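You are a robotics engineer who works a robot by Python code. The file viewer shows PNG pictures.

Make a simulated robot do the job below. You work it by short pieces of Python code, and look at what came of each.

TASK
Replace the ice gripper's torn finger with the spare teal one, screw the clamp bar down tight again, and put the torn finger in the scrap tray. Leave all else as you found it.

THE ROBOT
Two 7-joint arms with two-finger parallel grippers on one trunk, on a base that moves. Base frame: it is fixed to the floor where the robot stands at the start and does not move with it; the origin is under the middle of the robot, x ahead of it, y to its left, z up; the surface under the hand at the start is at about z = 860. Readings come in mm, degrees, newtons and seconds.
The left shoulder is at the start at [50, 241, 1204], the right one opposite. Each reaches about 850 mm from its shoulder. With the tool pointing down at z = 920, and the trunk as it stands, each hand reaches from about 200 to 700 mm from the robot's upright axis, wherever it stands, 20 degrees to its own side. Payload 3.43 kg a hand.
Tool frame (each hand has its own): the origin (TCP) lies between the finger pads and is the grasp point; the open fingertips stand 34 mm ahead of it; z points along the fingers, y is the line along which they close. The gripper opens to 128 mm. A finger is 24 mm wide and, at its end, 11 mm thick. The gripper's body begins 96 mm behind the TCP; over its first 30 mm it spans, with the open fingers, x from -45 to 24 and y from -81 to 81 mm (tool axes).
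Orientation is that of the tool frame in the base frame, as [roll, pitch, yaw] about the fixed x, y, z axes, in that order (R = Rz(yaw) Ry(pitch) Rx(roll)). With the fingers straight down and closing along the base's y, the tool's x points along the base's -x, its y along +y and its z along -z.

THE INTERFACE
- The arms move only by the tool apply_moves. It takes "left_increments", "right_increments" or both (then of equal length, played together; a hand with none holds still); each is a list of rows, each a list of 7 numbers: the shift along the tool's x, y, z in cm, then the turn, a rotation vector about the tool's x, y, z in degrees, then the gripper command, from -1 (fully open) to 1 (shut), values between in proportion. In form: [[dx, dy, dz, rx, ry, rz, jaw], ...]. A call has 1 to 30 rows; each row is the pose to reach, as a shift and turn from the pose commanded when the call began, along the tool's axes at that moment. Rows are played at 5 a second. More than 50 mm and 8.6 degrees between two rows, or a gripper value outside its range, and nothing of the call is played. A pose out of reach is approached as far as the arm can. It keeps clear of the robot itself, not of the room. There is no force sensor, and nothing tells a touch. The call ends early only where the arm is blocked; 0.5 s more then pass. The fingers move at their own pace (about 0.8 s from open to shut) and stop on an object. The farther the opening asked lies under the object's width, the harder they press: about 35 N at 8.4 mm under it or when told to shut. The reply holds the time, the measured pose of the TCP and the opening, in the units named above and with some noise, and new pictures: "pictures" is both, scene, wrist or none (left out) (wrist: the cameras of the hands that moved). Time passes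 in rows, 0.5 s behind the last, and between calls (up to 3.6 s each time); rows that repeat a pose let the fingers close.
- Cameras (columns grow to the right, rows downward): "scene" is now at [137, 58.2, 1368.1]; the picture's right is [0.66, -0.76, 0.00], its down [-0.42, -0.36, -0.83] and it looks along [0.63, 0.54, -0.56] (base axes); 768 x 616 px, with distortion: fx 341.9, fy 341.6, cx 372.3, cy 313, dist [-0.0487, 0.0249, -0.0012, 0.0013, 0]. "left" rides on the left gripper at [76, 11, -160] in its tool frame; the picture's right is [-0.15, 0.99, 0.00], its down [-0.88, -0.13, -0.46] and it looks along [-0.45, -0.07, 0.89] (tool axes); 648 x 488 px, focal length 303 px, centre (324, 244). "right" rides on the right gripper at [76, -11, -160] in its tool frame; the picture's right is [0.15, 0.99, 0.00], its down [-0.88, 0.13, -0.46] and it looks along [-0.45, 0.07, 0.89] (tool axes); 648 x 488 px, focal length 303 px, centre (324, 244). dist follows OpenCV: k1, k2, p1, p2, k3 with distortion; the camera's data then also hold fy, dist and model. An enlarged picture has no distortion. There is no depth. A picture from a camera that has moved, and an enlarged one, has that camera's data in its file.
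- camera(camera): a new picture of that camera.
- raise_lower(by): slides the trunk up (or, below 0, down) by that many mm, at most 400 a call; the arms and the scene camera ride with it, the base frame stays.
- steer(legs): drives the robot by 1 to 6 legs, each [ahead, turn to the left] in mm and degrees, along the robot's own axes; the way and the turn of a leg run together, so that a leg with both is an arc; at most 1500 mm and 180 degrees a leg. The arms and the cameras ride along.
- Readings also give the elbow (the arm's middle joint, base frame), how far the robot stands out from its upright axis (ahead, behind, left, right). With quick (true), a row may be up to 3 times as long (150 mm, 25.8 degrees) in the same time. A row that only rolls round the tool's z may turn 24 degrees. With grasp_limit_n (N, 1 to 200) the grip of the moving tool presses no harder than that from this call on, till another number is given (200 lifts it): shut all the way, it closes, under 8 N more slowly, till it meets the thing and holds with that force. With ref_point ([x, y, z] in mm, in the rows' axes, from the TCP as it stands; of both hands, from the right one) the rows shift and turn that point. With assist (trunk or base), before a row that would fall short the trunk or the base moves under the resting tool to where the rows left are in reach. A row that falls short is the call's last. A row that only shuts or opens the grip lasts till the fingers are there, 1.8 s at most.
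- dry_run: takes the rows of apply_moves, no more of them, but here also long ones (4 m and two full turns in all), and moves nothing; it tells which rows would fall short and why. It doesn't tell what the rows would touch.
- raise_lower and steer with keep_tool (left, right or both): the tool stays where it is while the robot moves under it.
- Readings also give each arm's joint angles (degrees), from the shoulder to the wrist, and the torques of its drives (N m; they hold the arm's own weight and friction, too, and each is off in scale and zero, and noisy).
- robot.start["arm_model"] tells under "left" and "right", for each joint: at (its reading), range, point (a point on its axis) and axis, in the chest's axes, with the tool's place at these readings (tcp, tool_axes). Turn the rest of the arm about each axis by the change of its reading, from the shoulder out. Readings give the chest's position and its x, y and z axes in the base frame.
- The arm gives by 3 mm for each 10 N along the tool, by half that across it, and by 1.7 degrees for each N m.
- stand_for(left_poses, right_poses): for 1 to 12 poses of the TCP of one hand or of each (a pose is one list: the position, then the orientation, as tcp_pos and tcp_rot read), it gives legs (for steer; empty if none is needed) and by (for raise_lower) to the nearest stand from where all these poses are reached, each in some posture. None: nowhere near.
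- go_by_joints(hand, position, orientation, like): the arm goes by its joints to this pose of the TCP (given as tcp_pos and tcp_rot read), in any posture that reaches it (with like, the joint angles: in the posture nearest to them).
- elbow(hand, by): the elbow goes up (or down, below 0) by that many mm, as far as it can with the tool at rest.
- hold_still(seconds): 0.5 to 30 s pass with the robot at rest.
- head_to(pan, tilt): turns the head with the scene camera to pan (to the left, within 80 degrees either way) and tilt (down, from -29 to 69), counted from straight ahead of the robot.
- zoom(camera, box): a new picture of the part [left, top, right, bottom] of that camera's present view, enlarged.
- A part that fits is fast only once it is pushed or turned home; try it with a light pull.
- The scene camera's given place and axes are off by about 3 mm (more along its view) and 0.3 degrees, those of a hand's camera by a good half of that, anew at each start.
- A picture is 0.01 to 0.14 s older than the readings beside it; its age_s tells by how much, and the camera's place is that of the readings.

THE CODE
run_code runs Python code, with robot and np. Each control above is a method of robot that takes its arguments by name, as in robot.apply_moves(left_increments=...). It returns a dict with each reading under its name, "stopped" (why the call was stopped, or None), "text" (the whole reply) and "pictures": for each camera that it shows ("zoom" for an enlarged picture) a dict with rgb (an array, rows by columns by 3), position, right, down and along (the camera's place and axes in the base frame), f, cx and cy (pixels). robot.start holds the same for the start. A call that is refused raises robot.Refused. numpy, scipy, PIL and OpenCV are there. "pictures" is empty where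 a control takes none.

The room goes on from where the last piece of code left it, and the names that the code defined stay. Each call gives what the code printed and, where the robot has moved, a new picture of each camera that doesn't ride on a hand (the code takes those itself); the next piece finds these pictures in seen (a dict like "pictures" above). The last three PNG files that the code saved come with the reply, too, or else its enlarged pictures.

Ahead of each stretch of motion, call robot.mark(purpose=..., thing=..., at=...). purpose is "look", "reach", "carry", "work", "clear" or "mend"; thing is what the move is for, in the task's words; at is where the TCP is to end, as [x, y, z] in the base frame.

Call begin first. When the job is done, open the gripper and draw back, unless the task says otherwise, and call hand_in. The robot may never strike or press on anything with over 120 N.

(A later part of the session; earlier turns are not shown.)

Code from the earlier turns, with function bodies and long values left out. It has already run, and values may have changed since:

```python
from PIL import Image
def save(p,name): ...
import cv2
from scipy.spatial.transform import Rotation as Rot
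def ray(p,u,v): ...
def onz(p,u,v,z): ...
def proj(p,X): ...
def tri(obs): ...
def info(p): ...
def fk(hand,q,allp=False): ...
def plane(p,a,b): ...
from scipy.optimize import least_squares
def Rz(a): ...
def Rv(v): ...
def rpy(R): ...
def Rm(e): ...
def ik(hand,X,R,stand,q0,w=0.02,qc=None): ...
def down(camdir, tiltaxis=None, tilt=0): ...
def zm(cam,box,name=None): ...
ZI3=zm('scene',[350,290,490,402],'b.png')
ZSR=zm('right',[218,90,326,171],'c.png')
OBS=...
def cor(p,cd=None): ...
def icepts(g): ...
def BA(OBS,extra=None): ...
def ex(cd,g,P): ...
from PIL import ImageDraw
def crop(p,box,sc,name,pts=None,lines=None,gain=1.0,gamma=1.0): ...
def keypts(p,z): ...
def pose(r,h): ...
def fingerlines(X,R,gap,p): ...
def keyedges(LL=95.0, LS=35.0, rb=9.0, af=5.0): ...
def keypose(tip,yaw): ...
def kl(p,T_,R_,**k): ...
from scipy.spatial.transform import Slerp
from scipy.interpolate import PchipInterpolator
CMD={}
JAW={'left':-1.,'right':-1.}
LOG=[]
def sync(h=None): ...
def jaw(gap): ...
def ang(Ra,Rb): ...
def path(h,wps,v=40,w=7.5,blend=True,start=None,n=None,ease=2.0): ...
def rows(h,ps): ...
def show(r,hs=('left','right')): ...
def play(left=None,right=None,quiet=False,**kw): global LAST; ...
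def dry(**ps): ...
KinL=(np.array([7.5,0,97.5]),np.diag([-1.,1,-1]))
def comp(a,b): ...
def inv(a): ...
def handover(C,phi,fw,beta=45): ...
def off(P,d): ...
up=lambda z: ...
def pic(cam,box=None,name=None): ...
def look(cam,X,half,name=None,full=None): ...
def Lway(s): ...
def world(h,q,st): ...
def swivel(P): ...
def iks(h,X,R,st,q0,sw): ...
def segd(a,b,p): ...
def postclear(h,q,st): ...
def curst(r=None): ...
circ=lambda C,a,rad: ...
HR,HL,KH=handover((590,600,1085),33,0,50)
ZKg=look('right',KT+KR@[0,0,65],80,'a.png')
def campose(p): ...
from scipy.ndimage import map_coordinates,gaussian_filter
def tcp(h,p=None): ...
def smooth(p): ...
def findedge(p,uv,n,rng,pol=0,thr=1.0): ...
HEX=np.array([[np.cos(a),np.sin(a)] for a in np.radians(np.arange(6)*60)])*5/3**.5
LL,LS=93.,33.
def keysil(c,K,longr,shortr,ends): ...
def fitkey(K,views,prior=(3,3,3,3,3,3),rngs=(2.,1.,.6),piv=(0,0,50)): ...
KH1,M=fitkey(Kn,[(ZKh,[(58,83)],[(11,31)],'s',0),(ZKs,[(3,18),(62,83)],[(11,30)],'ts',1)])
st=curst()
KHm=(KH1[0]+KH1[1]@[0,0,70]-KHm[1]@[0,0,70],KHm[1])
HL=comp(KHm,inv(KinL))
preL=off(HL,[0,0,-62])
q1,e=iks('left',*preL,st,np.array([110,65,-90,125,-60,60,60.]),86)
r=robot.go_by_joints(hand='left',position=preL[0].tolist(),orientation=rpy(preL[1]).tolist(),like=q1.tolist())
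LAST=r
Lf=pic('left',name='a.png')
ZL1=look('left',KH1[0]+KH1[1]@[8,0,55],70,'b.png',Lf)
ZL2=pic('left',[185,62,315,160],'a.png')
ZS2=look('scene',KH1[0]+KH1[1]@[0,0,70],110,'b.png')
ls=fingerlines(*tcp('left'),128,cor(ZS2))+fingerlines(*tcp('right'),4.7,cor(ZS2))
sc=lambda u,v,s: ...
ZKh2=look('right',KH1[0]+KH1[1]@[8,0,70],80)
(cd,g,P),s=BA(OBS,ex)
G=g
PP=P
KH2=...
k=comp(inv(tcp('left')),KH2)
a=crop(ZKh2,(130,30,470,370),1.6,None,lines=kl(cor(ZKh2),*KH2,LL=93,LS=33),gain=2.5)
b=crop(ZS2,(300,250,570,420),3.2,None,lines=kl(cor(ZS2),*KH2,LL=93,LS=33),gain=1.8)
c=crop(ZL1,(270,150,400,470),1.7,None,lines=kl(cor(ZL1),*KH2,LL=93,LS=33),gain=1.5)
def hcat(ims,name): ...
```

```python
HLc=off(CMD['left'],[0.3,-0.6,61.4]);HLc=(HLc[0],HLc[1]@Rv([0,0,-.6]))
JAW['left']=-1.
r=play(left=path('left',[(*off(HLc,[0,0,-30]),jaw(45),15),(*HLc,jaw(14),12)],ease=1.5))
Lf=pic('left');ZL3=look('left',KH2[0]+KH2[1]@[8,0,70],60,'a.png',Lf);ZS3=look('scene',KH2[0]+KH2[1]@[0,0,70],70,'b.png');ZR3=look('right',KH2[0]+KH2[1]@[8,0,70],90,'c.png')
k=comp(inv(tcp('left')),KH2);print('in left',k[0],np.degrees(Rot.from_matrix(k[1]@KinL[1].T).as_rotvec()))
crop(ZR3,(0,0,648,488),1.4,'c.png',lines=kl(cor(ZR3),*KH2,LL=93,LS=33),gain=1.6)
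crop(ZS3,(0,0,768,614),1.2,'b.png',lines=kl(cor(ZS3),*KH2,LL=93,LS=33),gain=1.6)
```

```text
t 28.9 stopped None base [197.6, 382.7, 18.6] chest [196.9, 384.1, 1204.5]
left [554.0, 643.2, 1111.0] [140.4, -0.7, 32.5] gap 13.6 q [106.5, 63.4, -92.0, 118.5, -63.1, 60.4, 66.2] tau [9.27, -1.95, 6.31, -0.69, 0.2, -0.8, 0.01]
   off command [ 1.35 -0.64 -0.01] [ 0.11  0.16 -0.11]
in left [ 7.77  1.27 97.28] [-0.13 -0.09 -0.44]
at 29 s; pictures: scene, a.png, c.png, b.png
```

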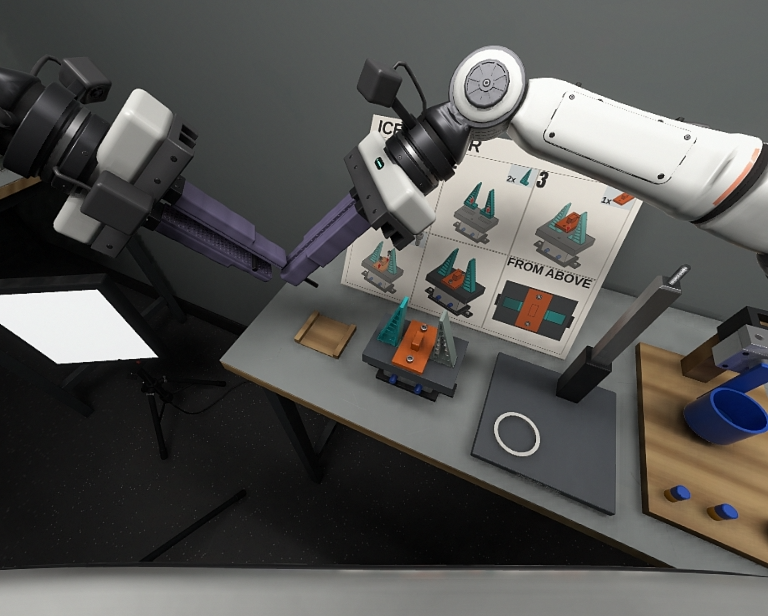

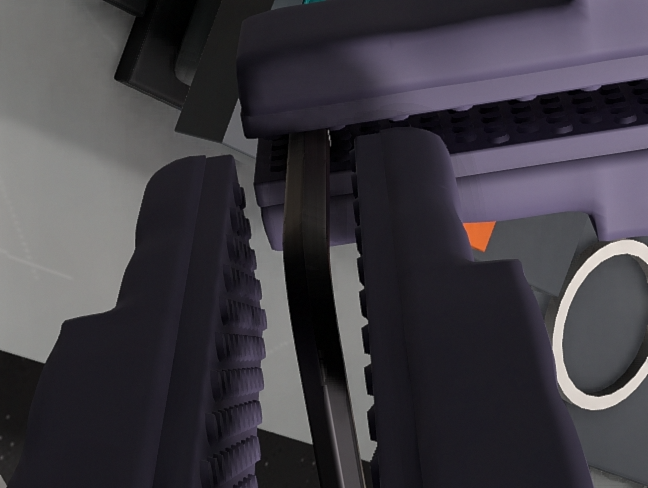

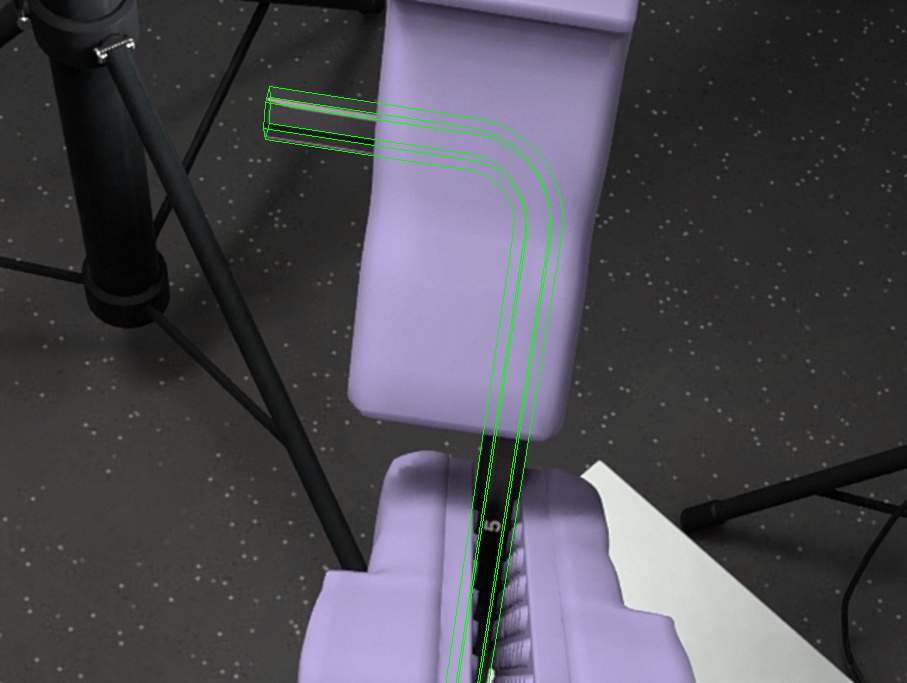

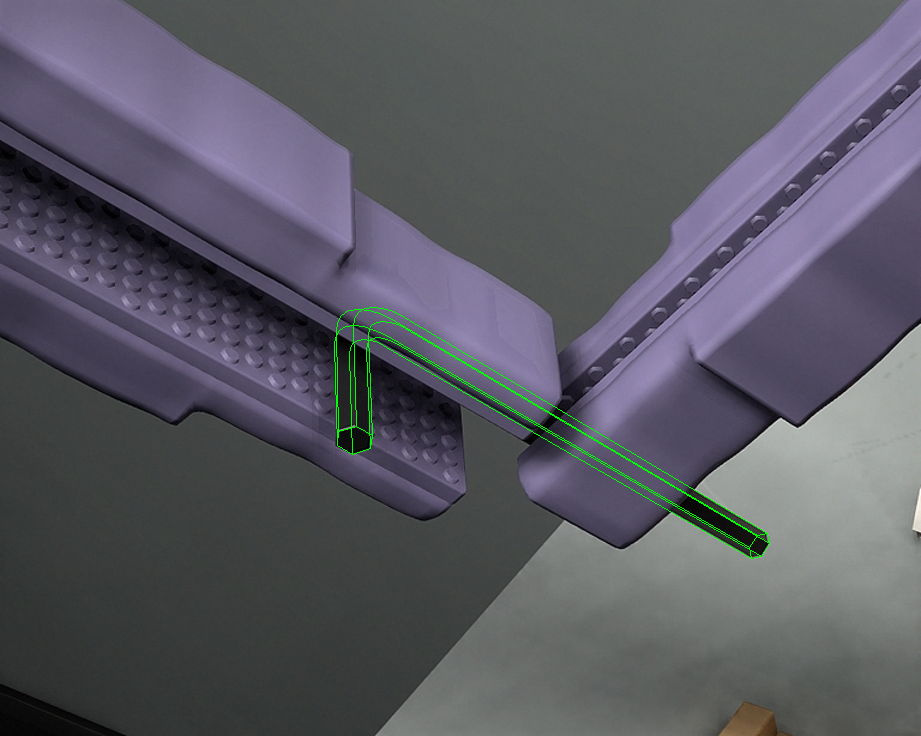

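```python
HLc=off(CMD['left'],[.5,1.2,0])
r=play(left=[(*HLc,jaw(9)),(*HLc,1.),(*HLc,1.)])
def rect(p,C,half=7.,ppm=20,c=None):
    c=c or cor(p);n=int(2*half*ppm);g=(np.arange(n)+.5)/ppm-half
    Y,X=np.meshgrid(-g,-g)  # up is +x, left is +y
    uv=proj(c,np.stack([C[0]+X.ravel(),C[1]+Y.ravel(),np.full(n*n,C[2])],1)).astype(np.float32).reshape(n,n,2)
    return cv2.remap(np.asarray(p['rgb']).astype(np.uint8),uv[...,0],uv[...,1],cv2.INTER_CUBIC)
def hexscore(p,C,c=None,af=5.2):
    c=c or cor(p);sm=smooth(p).mean(2);th=np.arange(0,60,.5);out=[]
    t=np.linspace(-1.1,1.1,7)
    for a in th:
        n=np.radians(a+30+60*np.arange(6));N=np.stack([np.cos(n),np.sin(n)],1);Tn=np.stack([-np.sin(n),np.cos(n)],1)
        v=[]
        for d in(af/2+.18,af/2-.18):
            Q=(N[:,None]*d+Tn[:,None]*t[None,:,None]).reshape(-1,2)+C[:2];uv=proj(c,np.c_[Q,np.full(len(Q),C[2])])
            v.append(map_coordinates(sm,[uv[:,1],uv[:,0]],order=1))
        out.append(np.mean(abs(v[0]-v[1])))
    out=np.array(out);return th[np.argmax(out)],out
def hexdraw(im,a,half=7.,ppm=20,af=5.2,off_=(0,0)):
    im=Image.fromarray(im);d=ImageDraw.Draw(im)
    for k in range(6):
        x=off_[0]+af/3**.5*np.cos(np.radians(a+60*k));y=off_[1]+af/3**.5*np.sin(np.radians(a+60*k));u,v=(half-y)*ppm,(half-x)*ppm;d.ellipse([u-2,v-2,u+2,v+2],fill=(255,0,0))
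    u,v=(half-off_[1])*ppm,(half-off_[0])*ppm;d.ellipse([u-5*ppm,v-5*ppm,u+5*ppm,v+5*ppm],outline=(0,255,0));return im
ZSs=look('scene',G[:3]+[0,0,13],64)
ims=[]
for k in('scrN','scrF'):
    row=[]
    for p in(ZSR,ZSs,ZI3):
        a,o=hexscore(p,PP[k]);print(k,a,o.max().round(1),o.min().round(1));row.append(hexdraw(rect(p,PP[k]),a))
    ims+=row
hcat(ims[:3],'a.png');hcat(ims[3:],'b.png')
```

```text
t 29.8 stopped None base [197.7, 382.7, 18.6] chest [197.0, 384.0, 1204.5]
left [553.2, 642.5, 1111.3] [140.2, -0.9, 32.5] gap 4.2 q [106.5, 63.4, -91.9, 118.5, -63.0, 60.4, 66.2] tau [9.02, -1.21, 6.15, -0.81, 0.15, -0.61, -0.03]
   off command [-0.35 -0.83 -0.48] [ 0.05 -0.11 -0.12]
scrN 3.5 19.8 15.9
scrN 4.5 13.7 10.8
scrN 6.5 11.0 9.4
scrF 40.0 22.8 21.2
scrF 2.0 13.6 11.8
scrF 58.0 13.6 11.2
at 30 s; pictures: scene, a.png, b.png
```

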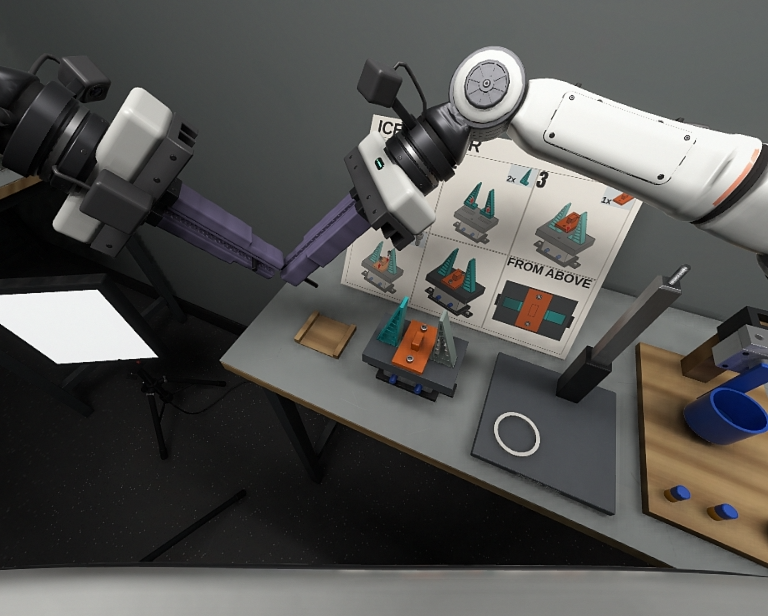

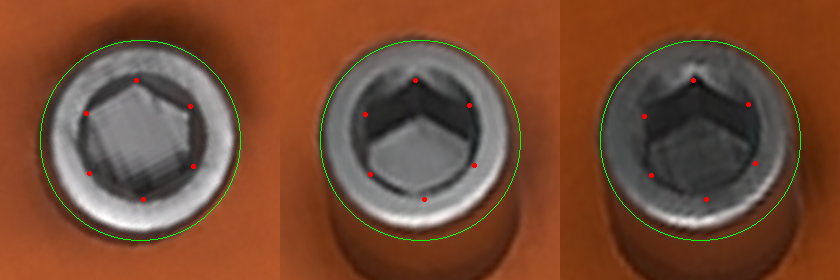

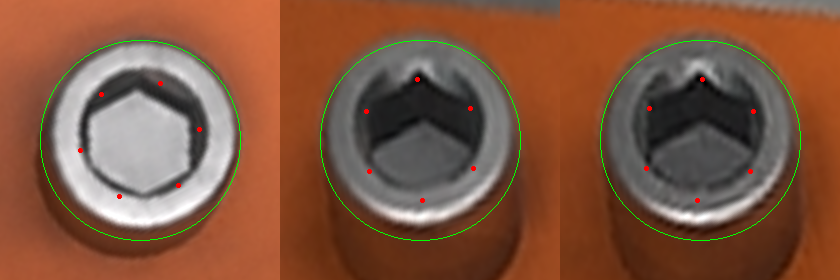

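```python
KinL1=comp(inv(tcp('left')),KH2);print(KinL1[0])
TIP=np.array([7.2,0,97.4])
def keyat(P,cam,tip=None):
    R=down(cam);return np.asarray(P,float)-R@(TIP if tip is None else tip),R
SN=PP['scrN'].copy();SF=PP['scrF'].copy()
WAIT=(np.array([595,225,1220.]),down(-95.4,tilt=-30))
HRc=CMD['right'];sR=Slerp([0,1],Rot.from_matrix([HRc[1],WAIT[1]]));print(np.degrees(Rot.from_matrix(WAIT[1]@HRc[1].T).as_rotvec()))
JAW['right']=jaw(22)
pr=path('right',[(*off(HRc,[0,0,-45]),None,25),(np.array([615,440,1185.]),sR(.35).as_matrix()),(*WAIT,None)],w=8.2)
XL0,RL0=CMD['left'];tip0=XL0+RL0@TIP
tl=Rot.from_matrix(RL0@down(32.5).T).as_rotvec()
def Lw(s,P):
    R=Rot.from_rotvec(tl*max(0,1-s*1.35)).as_matrix()@down(32.5+(-236-32.5)*s);return np.array(P)-R@TIP,R,1.
tips=PchipInterpolator([0,.2,.5,.8,1],[tip0,tip0+[-14,-5,-5],[572,540,1012],[582,470,1000],SN+[0,0,9]])
pl=path('left',[Lw(s,tips(s)) for s in np.linspace(0,1,13)[1:]],w=8.3)
pl=[(*CMD['left'],1.)]*5+pl;print(len(pr),len(pl))
pr2=pr+[pr[-1]]*(len(pl)-len(pr))
dry(left=pl[1::2]+[pl[-1]],right=pr2[1::2]+[pr2[-1]])
q=np.array(LAST['right_joint angles']);cl=[];st=curst()
for X,R,j in pr:
    q,e=iks('right',X,R,st,q,76);cl.append(round(postclear('right',q,st)))
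print(cl,q)
q=np.array(LAST['left_joint angles'])
for X,R,j in pl[5::4]+[pl[-1]]:
    q,e=iks('left',X,R,st,q,85);print(X.round(),q.round(),round(e,1))
```

```text
[ 7.94 -2.61 97.27]
[ 23.89 -97.28 112.74]
23 40
left hand would fall short: row 15, 16, 17, 18, 19 (row 15: the arm would meet the robot's body; short by 3.0 mm and 48.0 degrees; the last pose is in reach with the trunk moved by -100.0 mm; with assist the robot looks for a place from which the rows are in reach)
[6, 16, 30, 42, 55, 69, 83, 97, 110, 124, 137, 137, 133, 129, 127, 125, 125, 126, 128, 131, 135, 139, 140] [ 168.     80.79 -126.74  118.19  132.49  -92.02  -20.44]
[ 553.  643. 1112.] [ 98.  63. -82. 118. -66.  64.  66.] 0.0
[ 548.  637. 1114.] [100.  59. -81. 118. -68.  71.  41.] 0.0
[ 548.  627. 1114.] [101.  53. -80. 116. -71.  78.  15.] 0.0
[ 553.  603. 1111.] [100.  44. -78. 114. -74.  84. -11.] 0.0
[ 560.  570. 1106.] [ 99.  33. -76. 109. -77.  91. -37.] 0.0
[ 572.  529. 1104.] [ 99.  20. -76. 101. -79.  98. -65.] 0.0
[ 586.  483. 1102.] [ 99.   7. -76.  90. -81. 104. -96.] 0.0
[ 590.  466. 1092.] [  98.    3.  -76.   87.  -83.  104. -128.] 0.0
[ 589.  460. 1065.] [  95.    3.  -78.   88.  -85.  102. -160.] 0.0
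[ 589.  459. 1056.] [  94.    3.  -79.   89.  -86.  101. -168.] 0.0
at 30 s; pictures: scene
```

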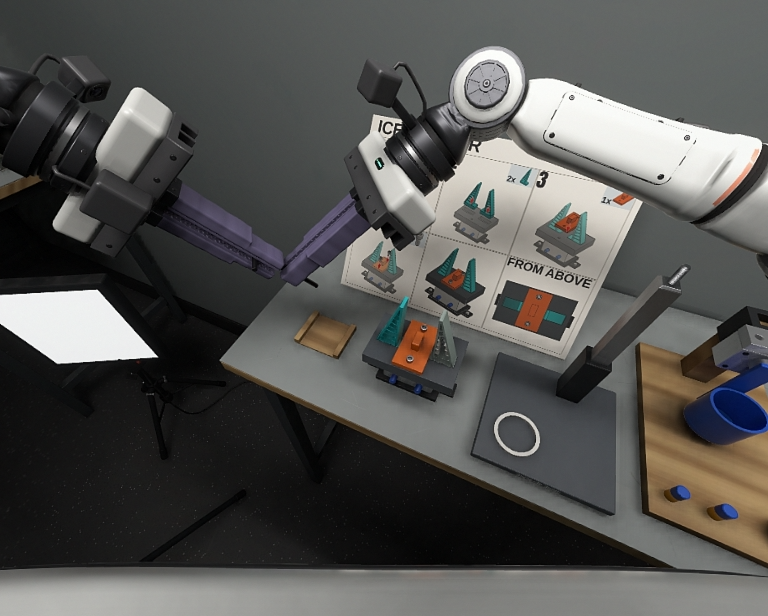

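```python
WAIT=(np.array([640,170,1215.]),down(-95.4,tilt=-15));sR=Slerp([0,1],Rot.from_matrix([HRc[1],WAIT[1]]))
wr=[(*off(HRc,[0,0,-45]),0),(np.array([625,440,1185.]),sR(.35).as_matrix(),0),(*WAIT,0)]
def dry2(wl,wr=wr):
    L=[(*CMD['left'],1.)]*len(wr)+wl;Rr=wr+[wr[-1]]*len(wl)
    print(robot.dry_run(left_increments=rows('left',L),right_increments=rows('right',Rr))['text'])
mid=(*keyat([572,540,1012],20),1.)
for z in(9,40):
    print('tip +',z);dry2([mid]+[(*keyat(SN+[0,0,z],c),1.) for c in range(0,-250,-20)])
print('far');dry2([mid]+[(*keyat(SF+[0,0,9],c),1.) for c in range(0,-250,-20)])
print('near other way');dry2([mid]+[(*keyat(SN+[0,0,9],c),1.) for c in range(0,130,10)])
q=np.array(LAST['right_joint angles'])
for X,R,j in wr:
    q,e=iks('right',X,R,st,q,76);print(q,postclear('right',q,st))
```

```text
tip + 9
left hand would fall short: row 13, 14, 15, 16 (row 13: the arm would meet the robot's body; short by 0.0 mm and 64.0 degrees; the last pose is in reach with the trunk moved by -100.0 mm; with assist the robot looks for a place from which the rows are in reach)
tip + 40
left hand would fall short: row 13, 14, 15, 16 (row 13: the arm would meet the robot's body; short by 1.0 mm and 61.0 degrees; the last pose is in reach with the trunk moved by -100.0 mm; with assist the robot looks for a place from which the rows are in reach)
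far
left hand would fall short: row 13, 14, 15, 16, 17 (row 13: the arm would meet the robot's body; short by 0.0 mm and 70.0 degrees; no clear posture reaches the last pose from here; it does with the base 100.0 mm ahead and 0.0 to the left; it does with the tool turned by [15.0, -26.0, 0.0] degrees about the base axes; with assist the robot looks for a place from which the rows are in reach)
near other way
every row is in reach
[ 85.4   28.5  -72.43  89.49 120.64 -68.94 133.8 ] 28.397047443148864
[ 98.28  35.84 -70.72  85.05 129.13 -98.    84.11] 99.17784576201731
[ 147.68   75.16 -109.47  106.41  123.52 -107.22  -26.69] 147.01178828512906
at 30 s; pictures: scene
```

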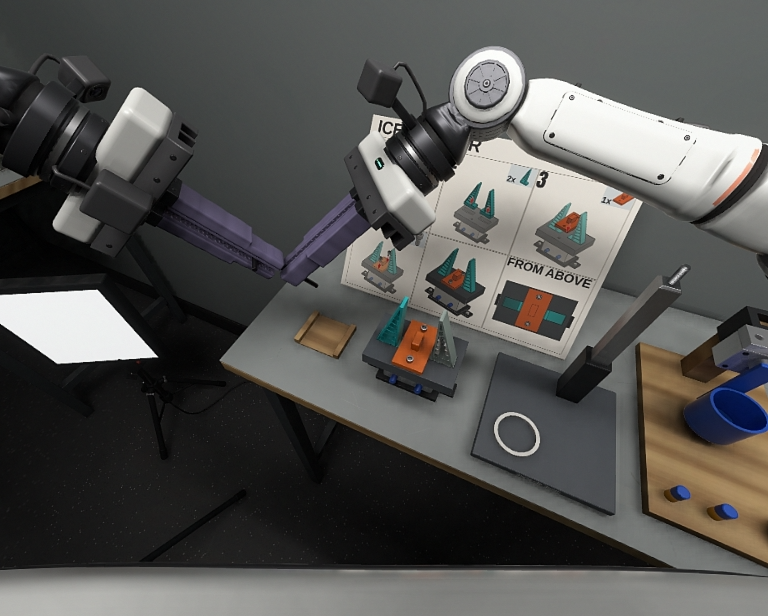

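```python
import re
def probe(P,cs):
    L=[(*CMD['left'],1.)]*2+[(*keyat([560,560,P[2]+30],20),1.)]+[(*keyat(P,c),1.) for c in cs];w2=[wr[1],wr[2]];Rr=w2+[w2[-1]]*(len(L)-2)
    t=robot.dry_run(left_increments=rows('left',L),right_increments=rows('right',Rr))['text']
    m=re.search(r'short: row ([\d, ]+)',t)
    return ([cs[int(k)-4] for k in m.group(1).split(',')] if m else None),(t[t.find('('):][:170] if m else '')
cs=[0,-60,-100]+list(range(-110,-261,-10))
for d in([0,0,9],[0,0,-20],[0,0,-50],[0,0,-80],[0,0,-120],[-60,0,9],[0,80,9],[-60,80,9],[100,0,9]):
    print(d,*probe(SN+d,cs))
```

```text
[0, 0, 9] [-150, -160, -170, -180, -190, -200, -210, -220] (row 11: the arm would meet the robot's body; short by 1.0 mm and 85.0 degrees; the last pose is in reach with the trunk moved by -100.0 mm; with assist the robot looks f
[0, 0, -20] [-150, -160, -170, -180, -190, -200, -210, -220, -230, -240, -250, -260] (row 11: joint 6, 7 at its end (1 is at the shoulder); short by 2.0 mm and 101.0 degrees; another posture of the arm reaches the last pose; with assist the robot looks fo
[0, 0, -50] [-150, -160, -170, -180, -190, -200, -210, -220, -230, -240, -250, -260] (row 11: joint 6, 7 at its end (1 is at the shoulder); short by 2.0 mm and 96.0 degrees; the last pose is in reach with the trunk moved by -200.0 mm; with assist the robo
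[0, 0, -80] [-150, -160, -170, -180, -190, -200, -210, -220, -230, -240, -250, -260] (row 11: joint 6, 7 at its end (1 is at the shoulder); short by 1.0 mm and 90.0 degrees; the last pose is in reach with the trunk moved by -50.0 mm; with assist the robot
[0, 0, -120] [-150, -160, -170, -180, -190, -200, -210, -220, -230, -240, -250] (row 11: joint 5, 7 at its end (1 is at the shoulder); short by 2.0 mm and 84.0 degrees; the last pose is in reach with the trunk moved by -100.0 mm; with assist the robo
[-60, 0, 9] [-150, -160, -170, -180, -190, -200, -210, -220] (row 11: joint 1, 7 at its end (1 is at the shoulder); short by 2.0 mm and 97.0 degrees; another posture of the arm reaches the last pose; with assist the robot looks for
[0, 80, 9] [-150, -160, -170, -180, -190, -200, -210] (row 11: joint 3, 7 at its end (1 is at the shoulder); short by 2.0 mm and 83.0 degrees; the last pose is in reach with the trunk moved by -50.0 mm; with assist the robot
[-60, 80, 9] [-150, -160, -170, -180, -190, -200, -210, -220, -230, -240, -250, -260] (row 11: joint 6, 7 at its end (1 is at the shoulder); short by 1.0 mm and 107.0 degrees; another posture of the arm reaches the last pose; with assist the robot looks fo
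[100, 0, 9] [-150, -160, -170, -180, -190, -200, -210, -220, -230, -240] (row 11: the arm would meet the robot's body; short by 0.0 mm and 84.0 degrees; no clear posture reaches the last pose from here; it does with the base 100.0 mm ahead and
at 30 s; pictures: scene
```

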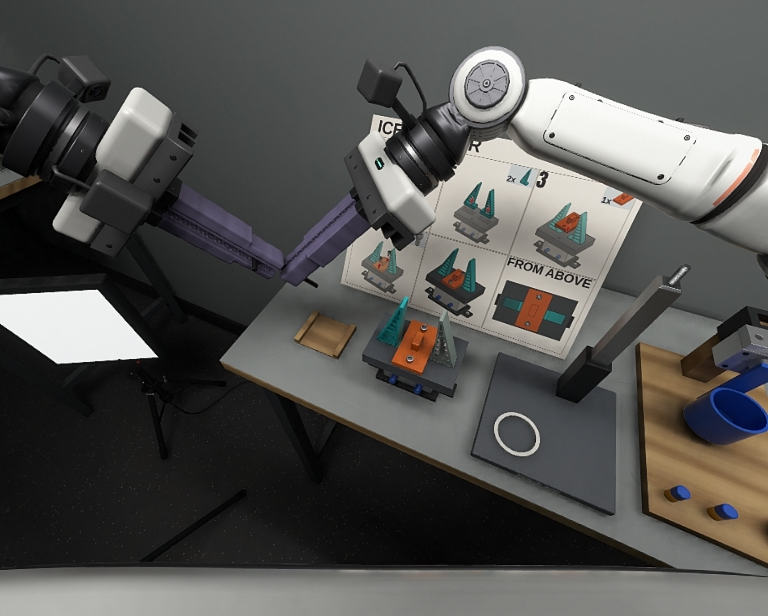

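```python
def rows(h,ps):
    X0,R0_=CMD[h];out=[];prev=np.zeros(3)
    for X,R,j in ps:
        v=np.degrees(Rot.from_matrix(R0_.T@R).as_rotvec());n=np.linalg.norm(v)
        if n>1e-6:
            v2=v*(1-360/n)
            if np.linalg.norm(v2-prev)<np.linalg.norm(v-prev):v=v2
        prev=v;out.append([*(R0_.T@(X-X0)/10).tolist(),*v.tolist(),float(j)])
    return out
cs=[0,-60,-100]+list(range(-110,-261,-10))
for P in(SN+[0,0,9],SN+[0,0,-4],SF+[0,0,9],SF+[0,0,-4]):
    print(P,*probe(P,cs));print('   ',*probe(P,list(range(60,150,5))))
```

```text
[584.59 464.67 958.86] [-250, -260] (row 21: joint 7 at its end (1 is at the shoulder); short by 2.0 mm and 12.0 degrees; the last pose is in reach with the trunk moved by -100.0 mm; with assist the robot l
    [145] (row 21: the arm would meet the robot's body; short by 1.0 mm and 5.0 degrees; another posture of the arm reaches the last pose; with assist the robot looks for a place f
[584.59 464.67 945.86] [-250, -260] (row 21: joint 7 at its end (1 is at the shoulder); short by 2.0 mm and 12.0 degrees; another posture of the arm reaches the last pose; with assist the robot looks for a 
    [145] (row 21: the arm would meet the robot's body; short by 1.0 mm and 7.0 degrees; another posture of the arm reaches the last pose; with assist the robot looks for a place f
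[642.33 459.16 958.86] [-240, -250, -260] (row 20: joint 7 at its end (1 is at the shoulder); short by 2.0 mm and 14.0 degrees; no clear posture reaches the last pose from here; it does with the base 100.0 mm ahe
    [140, 145] (row 20: the arm would meet the robot's body; short by 1.0 mm and 6.0 degrees; no clear posture reaches the last pose from here; it does with the base 100.0 mm ahead and 
[642.33 459.16 945.86] [-240, -250, -260] (row 20: joint 7 at its end (1 is at the shoulder); short by 4.0 mm and 14.0 degrees; no clear posture reaches the last pose from here; it does with the base 100.0 mm ahe
    [140, 145] (row 20: the arm would meet the robot's body; short by 1.0 mm and 7.0 degrees; no clear posture reaches the last pose from here; it does with the base 100.0 mm ahead and
at 30 s; pictures: scene
```

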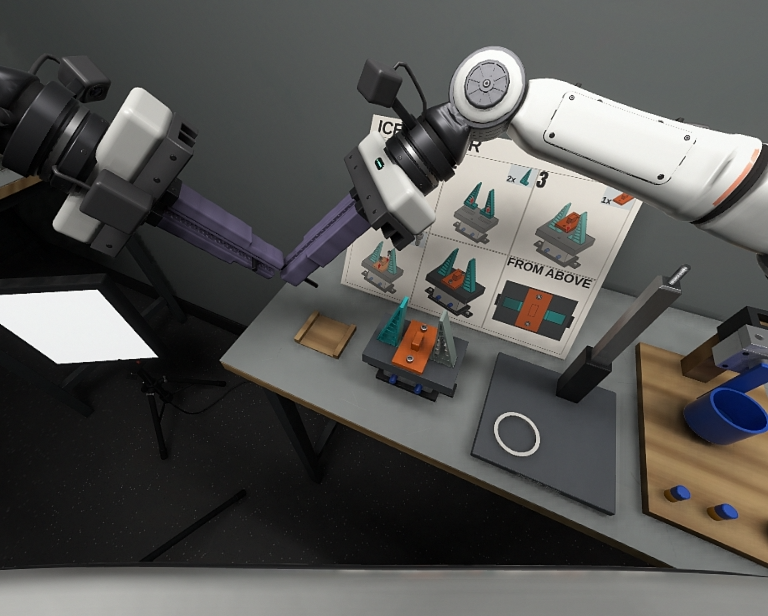

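```python
def path(h,wps,v=40,w=7.5,blend=True,start=None,n=None,ease=2.0,lim=1.):
    X0,R0_=start or CMD[h];j=JAW[h];P=[(np.array(X0,float),R0_,j)];t=[0.]
    for wp in wps:
        X=np.array(wp[0],float);R=wp[1] if wp[1] is not None else P[-1][1];j=wp[2] if len(wp)>2 and wp[2] is not None else j
        vv=wp[3] if len(wp)>3 else v
        t.append(t[-1]+max(np.linalg.norm(X-P[-1][0])/vv,ang(R,P[-1][1])/w,.5));P.append((X,R,j))
    t=np.array(t);Tt=t[-1];Xs=np.array([p[0] for p in P]);sl=Slerp(t,Rot.from_matrix([p[1] for p in P]))
    fx=PchipInterpolator(t,Xs) if blend and len(P)>2 else (lambda s:np.array([np.interp(s,t,Xs[:,i]) for i in range(3)]))
    N=n or int(np.ceil(Tt+ease))
    while True:
        sp=np.minimum(1,np.minimum(np.arange(N)+.5,N-np.arange(N)-.5)/max(ease,1e-6));s=np.cumsum(sp);s=np.clip(s/s[-1]*Tt,0,Tt)
        out=[(np.array(fx(u)),sl(u).as_matrix(),float(np.interp(u,t,[p[2] for p in P]))) for u in s]
        a=[P[0]]+out
        if all(np.linalg.norm(a[i+1][0]-a[i][0])<49*lim and ang(a[i][1],a[i+1][1])<8.4*lim for i in range(N)):return out
        N+=1
robot.mark(purpose='clear',thing='hex key (right hand lets go)',at=off(HRc,[0,0,-45])[0].tolist())
JAW['right']=1.
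r=play(right=[(*HRc,jaw(22))]+path('right',[(*off(HRc,[0,0,-45]),jaw(22),20)],ease=1)[0:0]+[(*off(HRc,[0,0,-d]),jaw(22)) for d in(6,20,36,45)]);show(r,['left']);print(r['right_elbow'])
if r['left_finger_gap']>2.5:
    pr=path('right',[(np.array([625,440,1190.]),sR(.35).as_matrix()),(*WAIT,None)],w=8.2)
    pl=path('left',[Lw(s,tips(s)) for s in np.linspace(0,1,13)[1:]],w=11,n=27,lim=1.6)
    pl=[(*CMD['left'],1.)]*3+pl;print(len(pl),len(pr));pr+=[pr[-1]]*(len(pl)-len(pr))
    d=dry(left=pl,right=pr)
    if 'every row' in d['text']:
        robot.mark(purpose='carry',thing='hex key to the near screw of the clamp bar',at=pl[-1][0].tolist())
        r=play(left=pl,right=pr,quick=True);print(r['left_elbow'],r['right_elbow'])
        A1=look('left',SN+[0,0,8],54,'a.png');B1=look('scene',SN+[0,0,25],64,'b.png');C1=look('right',SN+[0,0,25],54,'c.png')
```

```text
t 31.6 stopped None base [197.7, 382.7, 18.6] chest [196.9, 384.0, 1204.5]
right [608.7, 568.5, 1114.3] [179.9, -50.2, 123.1] gap 21.5 q [87.8, 29.5, -75.9, 89.9, 123.6, -66.8, 132.4] tau [16.23, -0.78, 6.62, 0.18, 0.69, 0.51, -0.01]
   off command [-0.07 -2.59  0.37] [0.2  0.06 0.02]
t 31.6 stopped None base [197.7, 382.7, 18.6] chest [196.9, 384.0, 1204.5]
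left [553.1, 642.6, 1111.1] [140.4, -0.8, 32.4] gap 4.2 q [106.6, 63.4, -91.9, 118.5, -63.1, 60.5, 66.3] tau [9.88, -1.63, 6.24, -0.83, 0.19, -0.7, 0.02]
   off command [-0.45 -0.73 -0.68] [ 0.16  0.08 -0.21]
[631.4, 134.4, 1199.2]
30 21
every row is in reach
t 38.0 stopped None base [197.7, 382.7, 18.6] chest [197.0, 384.1, 1204.5]
left [587.8, 458.3, 1057.2] [-179.9, -0.3, 124.0] gap 4.2 q [98.4, 3.0, -83.4, 88.7, -81.7, 97.3, -168.3] tau [12.75, 0.26, 6.1, -0.45, -0.03, -0.01, 0.07]
   off command [-0.81 -0.4   0.94] [0.19 0.25 0.  ]
right [640.1, 169.4, 1213.8] [180.0, 14.9, -95.4] gap 21.5 q [112.3, 75.2, -68.3, 106.6, 118.6, -115.1, -21.6] tau [8.18, -4.02, 4.5, -1.54, 0.06, 0.3, -0.01]
   off command [ 0.1 -0.6 -1.2] [-0.1   0.01 -0.  ]
[457.2, 726.3, 1250.4] [499.6, -76.4, 1248.6]
at 38 s; pictures: scene, a.png, b.png, c.png
```

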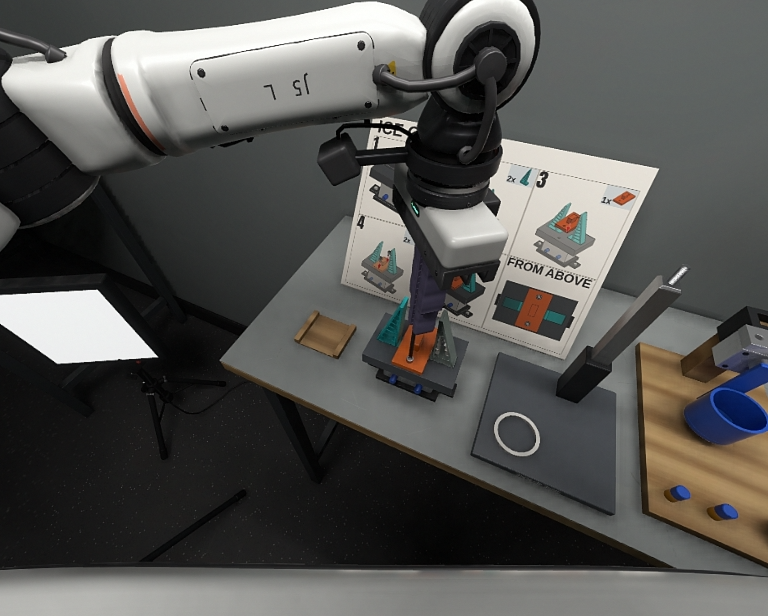

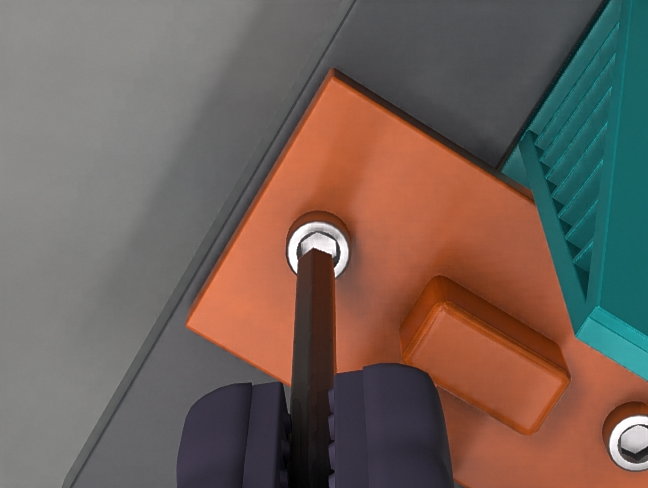

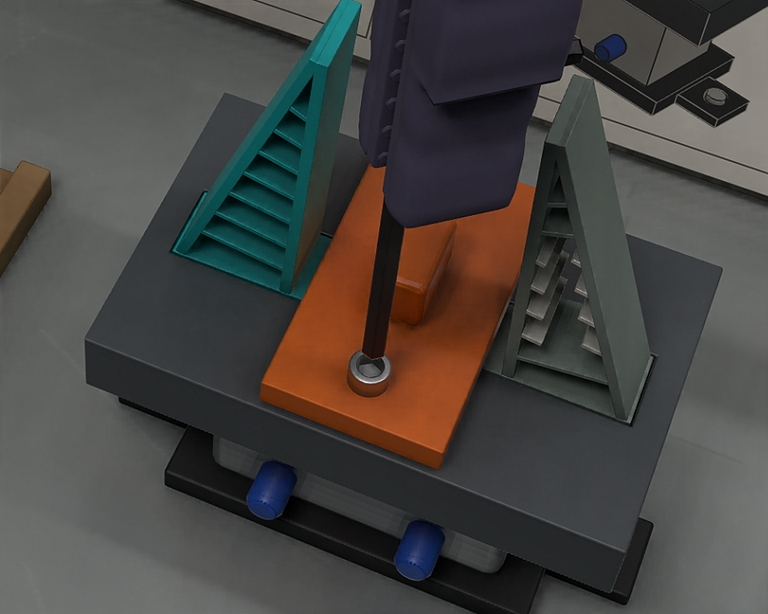

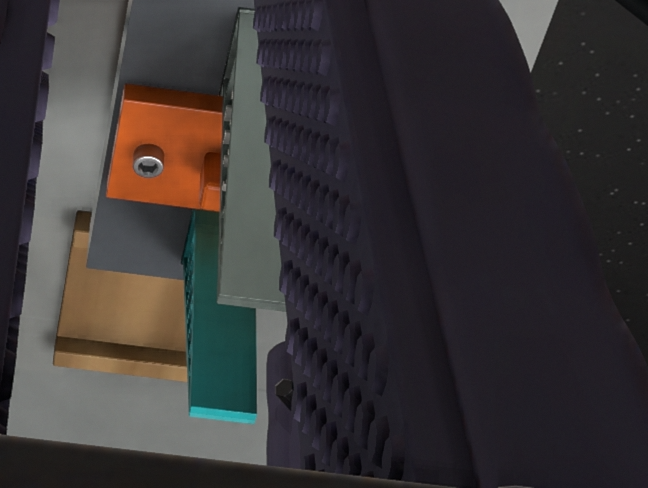

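```python
def keymask_ok(c,K,uv,mar=1.0):
    # True where the picture point is not covered by the key's long arm
    a,b=proj(c,[K[0],K[0]+K[1]@[0,0,62]]);s=c['f']/np.linalg.norm(K[0]-c['position'])
    t=np.clip((uv-a)@(b-a)/((b-a)@(b-a)),0,1);return np.linalg.norm(a+t*(b-a)-uv)>(2.9+mar)*s
def fitring(p,C,K=None,rad=4.75,rngs=(1.2,.8,.5),ch=2):
    c=cor(p);s=c['f']/np.linalg.norm(C-c['position']);x=np.array([C[0],C[1],rad]);th=np.radians(np.arange(0,360,6));U=np.stack([np.cos(th),np.sin(th),0*th],1)
    bl=gaussian_filter(np.asarray(p['rgb'])[...,ch].astype(float),.8);pp={'sm':np.repeat((np.sqrt(bl+8)*16)[...,None],3,2),'rgb':p['rgb']}
    for rg in rngs:
        Cc=np.array([x[0],x[1],C[2]]);uv=proj(c,Cc+U*x[2]);n=proj(c,Cc+U*(x[2]+.1))-uv;n/=np.linalg.norm(n,axis=1)[:,None];m=[]
        for i in range(len(th)):
            if K is not None and not keymask_ok(c,K,uv[i],.6):continue
            e=findedge(pp,uv[i],n[i],max(2.5,rg*s),-1,2.)
            if e is not None:m.append((U[i],e,n[i]))
        Um,e,n=map(np.array,zip(*m))
        f=lambda x:np.r_[((proj(c,np.array([x[0],x[1],C[2]])+Um*x[2])-e)*n).sum(1)/s/.08,(x[2]-rad)/.03]
        so=least_squares(f,x,loss='soft_l1');x=so.x
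    return np.array([x[0],x[1],C[2]]),x[2],e,float(np.median(abs(so.fun)))*.08
def shifted(p,true,seen_):
    # the same picture, its principal point shifted so that the point 'true' falls where 'seen_' does
    q=dict(p);c=cor(p);d=proj(c,seen_)[0]-proj(c,true)[0];q['cx']=p['cx']+d[0];q['cy']=p['cy']+d[1];return q
TL=tcp('left',A1);K0=comp(TL,(TIP,KinL[1]))
sh=[]
for p in(A1,B1):
    Cs,rad,e,rm=fitring(p,SN,K0);print(Cs-SN,rad,rm,len(e));sh.append((shifted(p,SN,Cs),e))
K1,M=fitkey(K0,[(sh[0][0],[(1,50)],[],'t',1),(sh[1][0],[(3,50)],[],'t',1)],prior=(2,2,2,1,1,1),rngs=(1.5,1,.6,.5),piv=(0,0,0))
print('tip - screw',K1[0]-SN,'axis',K1[1][:,2],'in tool',comp(inv(TL),K1)[0])
hcat([crop(A1,(255,185,385,400),4,None,lines=kl(cor(sh[0][0]),*K1,LL=93,LS=33),pts=np.r_[sh[0][1],M[0][3]],gamma=.7),crop(B1,(325,200,425,415),4,None,lines=kl(cor(sh[1][0]),*K1,LL=93,LS=33),pts=np.r_[sh[1][1],M[1][3]],gamma=.6)],'a.png')
```

```text
[-0.88  1.47  0.  ] 4.732705625238542 0.18616074538574043 7
[0.21 0.14 0.  ] 4.570088413272919 0.030649815632993748 47
key fit [-1.55 -0.32  0.31  0.5  -0.77  1.92] rms mm 0.112 [63, 64]
tip - screw [-0.42 -0.1   8.65] axis [-0.01  0.    1.  ] in tool [ 8.75 -0.32 97.09]
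at 38 s; pictures: a.png
```

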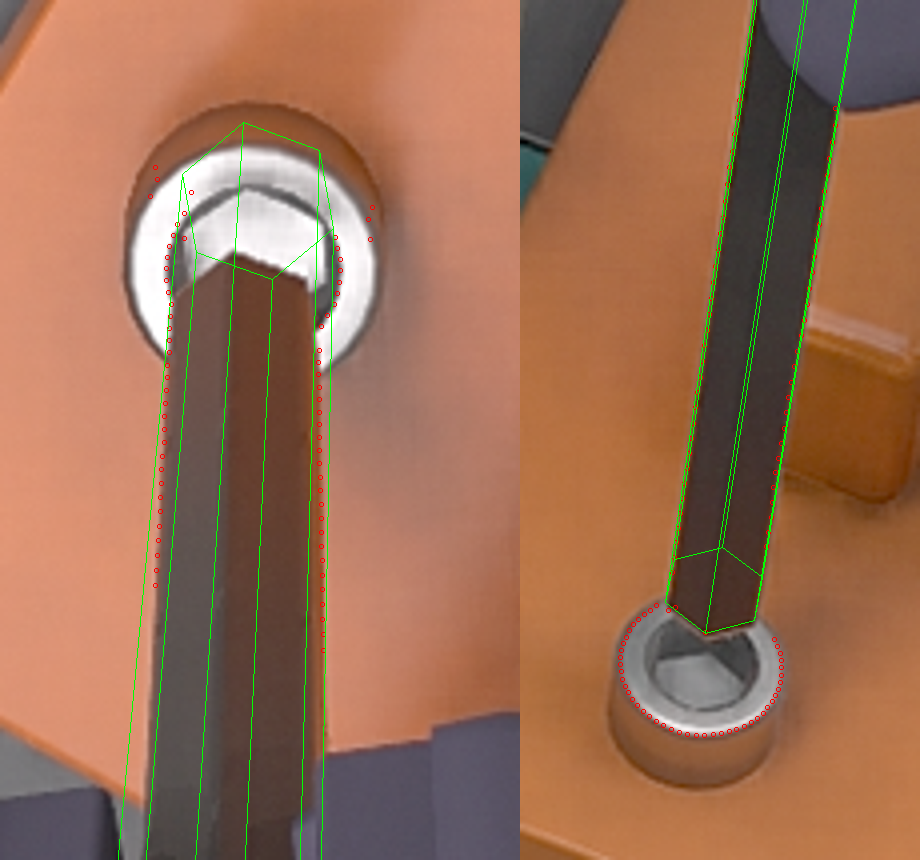

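```python
def coarse(p,C,K=None,span=3.5):
    c=cor(p);a=np.asarray(p['rgb']).astype(float);bl=gaussian_filter(np.sqrt(a[...,2]+8),.8);th=np.radians(np.arange(0,360,10));U=np.stack([np.cos(th),np.sin(th),0*th],1)
    u0=proj(c,C)[0];i_=proj(c,C+U*4.1);o_=proj(c,C+U*5.1);s=c['f']/np.linalg.norm(C-c['position']);best=(-1e9,None)
    for dx in np.arange(-span,span+.01,.25):
        for dy in np.arange(-span,span+.01,.25):
            d=proj(c,C+[dx,dy,0])[0]-u0
            v=map_coordinates(bl,(i_+d).T[::-1],order=1)-map_coordinates(bl,(o_+d).T[::-1],order=1);v=np.sort(v)[6:-6].mean()
            if v>best[0]:best=(v,np.array([dx,dy,0]))
    return C+best[1]
print(proj(cor(A1),SN),proj(cor(A1),K0[0]))
sh=[]
for p in(A1,B1):
    C0=coarse(p,SN);Cs,rad,e,rm=fitring(p,C0,K0,rad=4.6,rngs=(.6,.45));print(C0-SN,Cs-SN,rad,rm,len(e));sh.append((shifted(p,SN,Cs),e))
hcat([crop(A1,(255,185,385,400),4,None,lines=kl(cor(A1),*K0,LL=93,LS=33),pts=sh[0][1],gamma=.7),crop(B1,(325,200,425,415),4,None,lines=kl(cor(B1),*K0,LL=93,LS=33),pts=sh[1][1],gamma=.6)],'a.png')
```

```text
[[323.27 231.81]] [[323.94 256.01]]
[ 0.5 -3.   0. ] [ 0.53 -3.06  0.  ] 4.533077517516696 0.03371045869707671 40
[0.25 0.   0.  ] [0.21 0.14 0.  ] 4.567450639321346 0.02954456953090421 47
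at 38 s; pictures: a.png
```

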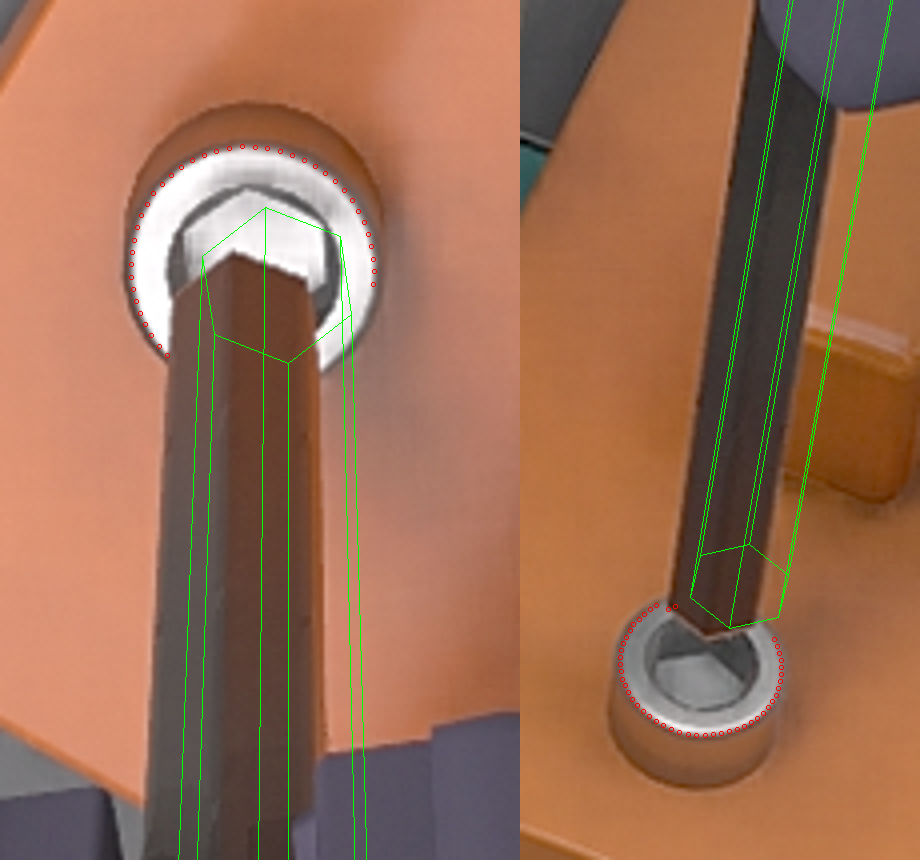

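```python
def tipoff(S,K,pics,draw='a.png',lr=(2,45),Ss=None):
    sh=[]
    for p in pics:
        C0=coarse(p,S);Cs,rad,e,rm=fitring(p,C0,K,rad=4.56,rngs=(.6,.45));sh.append((shifted(p,S,Cs),e));print('  ring',p['cam'],Cs-S,round(rad,2),len(e))
    K1,M=fitkey(K,[(q,[lr],[],'t',1) for q,e in sh],prior=(2,2,2,1,1,.3),rngs=(1.5,1,.6,.45),piv=(0,0,0))
    print('tip - screw',K1[0]-S,'axis tilt deg',np.degrees(K1[1][:2,2]))
    if draw:
        ims=[]
        for (q,e),m in zip(sh,M):
            c=cor(q);u,v=proj(c,K1[0]+[0,0,3])[0];s=c['f']/np.linalg.norm(S-c['position']);h=11*s
            ims.append(crop(q,(int(u-h),int(v-h*1.3),int(u+h),int(v+h*1.3)),220/h,None,lines=kl(c,*K1,LL=93,LS=33),pts=np.r_[e,m[3]],gamma=.65))
        hcat(ims,draw)
    return K1,[q for q,e in sh]
K2,sh=tipoff(SN,(K1[0],K0[1]),[A1,B1])
hcat([hexdraw(rect(sh[0],SN),4),hexdraw(rect(sh[1],SN),4),Image.fromarray(rect(sh[0],K2[0]))],'b.png')
```

```text
ring left [ 0.54 -3.06  0.  ] 4.53 42
  ring scene [0.22 0.14 0.  ] 4.57 45
key fit [ 0.13  0.17 -2.74 -0.   -0.54  0.35] rms mm 0.077 [58, 61]
tip - screw [-0.21 -0.1   5.91] axis tilt deg [-0.16  0.32]
at 38 s; pictures: a.png, b.png
```

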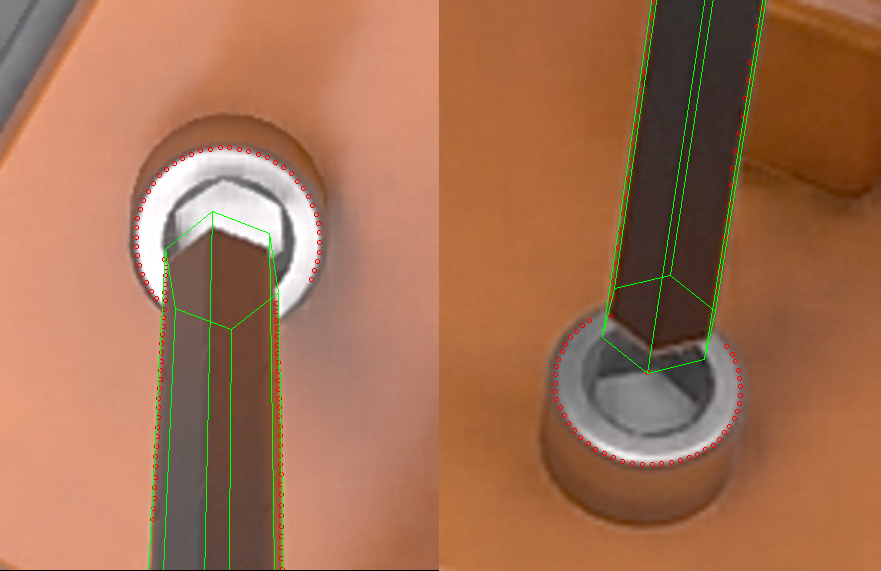

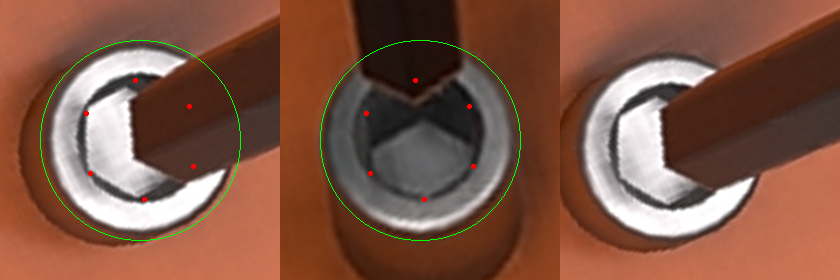

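```python
def keysil(c,K,longr,shortr,ends):
    out=[]
    def add(pts,d,end=False):
        W=pts@K[1].T+K[0];uv=proj(c,W);m=W.mean(0);t=proj(c,m+K[1]@d)[0]-proj(c,m)[0];t/=np.linalg.norm(t)
        for n in([t] if end else[np.array([-t[1],t[0]]),np.array([t[1],-t[0]])]):
            i=np.argmax(uv@n);out.append((pts[i],uv[i],n))
    for a,b in longr:
        for z in np.arange(a,b,1.5):add(np.c_[HEX,np.full(6,z)],np.array([0,0,1.]))
    for a,b in shortr:
        for x in np.arange(a,b,1.5):add(np.c_[np.full(6,x),HEX[:,1],LL-HEX[:,0]],np.array([1.,0,0]))
    if 't' in ends:
        v=K[1].T@(c['position']-K[0]);v=v[:2]/np.linalg.norm(v[:2])
        for k in range(6):
            a,b=HEX[k],HEX[(k+1)%6];m=(a+b)/2
            if m@v/np.linalg.norm(m)>.45:
                ua,ub=proj(c,np.c_[[a,b],[0,0]]@K[1].T+K[0]);t=(ub-ua)/np.linalg.norm(ub-ua);n=np.array([-t[1],t[0]])
                if n@((ua+ub)/2-proj(c,K[0])[0])<0:n=-n
                for s_ in(.25,.42,.58,.75):out.append((np.r_[a+(b-a)*s_,0],ua+(ub-ua)*s_,n))
    if 's' in ends:
        for _ in range(3):add(np.c_[np.full(6,LS),HEX[:,1],LL-HEX[:,0]],np.array([1.,0,0]),True)
    return out
HEX=HEX/np.linalg.norm(HEX[0])*2.8
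K3,M=fitkey((SN+[-.21,-.1,8.65],K2[1]),[(q,[(2,45)],[],'t',1) for q in sh],prior=(1,1,.5,1,1,.3),rngs=(.45,.4),piv=(0,0,0));print(K3[0]-SN)
ims=[]
for q,m in zip(sh,M):
    c=cor(q);u,v=proj(c,K3[0])[0];h=9*c['f']/np.linalg.norm(SN-c['position']);ims.append(crop(q,(int(u-h),int(v-h),int(u+h),int(v+h)),220/h,None,lines=kl(c,*K3,LL=93,LS=33),pts=m[3],gamma=.65))
hcat(ims,'a.png')
d=SN-K3[0];XH,RH=CMD['left'];hover_cmd=(XH.copy(),RH.copy());hover_d=d.copy()
if np.hypot(*d[:2])<.6 and -10<d[2]<-7.5:
    robot.mark(purpose='work',thing='hex key into the near screw',at=(XH+d-up(3.4)).tolist())
    r=play(left=[(XH+[d[0],d[1],z],RH,1.) for z in(-3,-6.5,d[2]-.3,d[2]-2,d[2]-3.4)],right=[(*CMD['right'],jaw(100))])
    A2=look('left',SN+[0,0,8],54,'b.png');B2=look('scene',SN+[0,0,25],64);C2=look('right',SN+[0,0,25],54)
    def trio(ps,S,name,hm=13):
        ims=[]
        for q in ps:
            c=cor(q);u,v=proj(c,S+[0,0,2])[0];h=hm*c['f']/np.linalg.norm(S-c['position']);ims.append(crop(q,(int(u-h),int(v-h),int(u+h),int(v+h)),220/h,None,gamma=.7))
        hcat(ims,name)
    trio([A2,B2,C2],SN,'b.png');print(tcp('left')[0]-TL[0])
```

```text
key fit [-0.01 -0.01 -0.61 -0.01 -0.03  0.29] rms mm 0.028 [66, 66]
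[-0.22 -0.1   8.04]
t 39.5 stopped None base [197.6, 382.7, 18.6] chest [196.6, 384.0, 1204.5]
left [589.2, 458.0, 1044.5] [-179.8, -0.2, 124.1] gap 4.2 q [97.3, 3.1, -84.2, 88.8, -82.5, 96.5, -168.4] tau [12.41, 1.33, 5.7, -0.88, -0.43, -0.12, -0.04]
   off command [ 0.37 -0.8  -0.32] [0.05 0.28 0.1 ]
right [639.9, 169.3, 1213.9] [180.0, 14.9, -95.4] gap 99.6 q [112.3, 75.2, -68.3, 106.6, 118.6, -115.1, -21.6] tau [7.69, -3.57, 4.65, -1.83, 0.09, 0.26, 0.01]
   off command [-0.1 -0.7 -1.1] [-0.1   0.01 -0.  ]
[-1.35  1.31 -9.85]
at 39 s; pictures: scene, a.png, b.png
```

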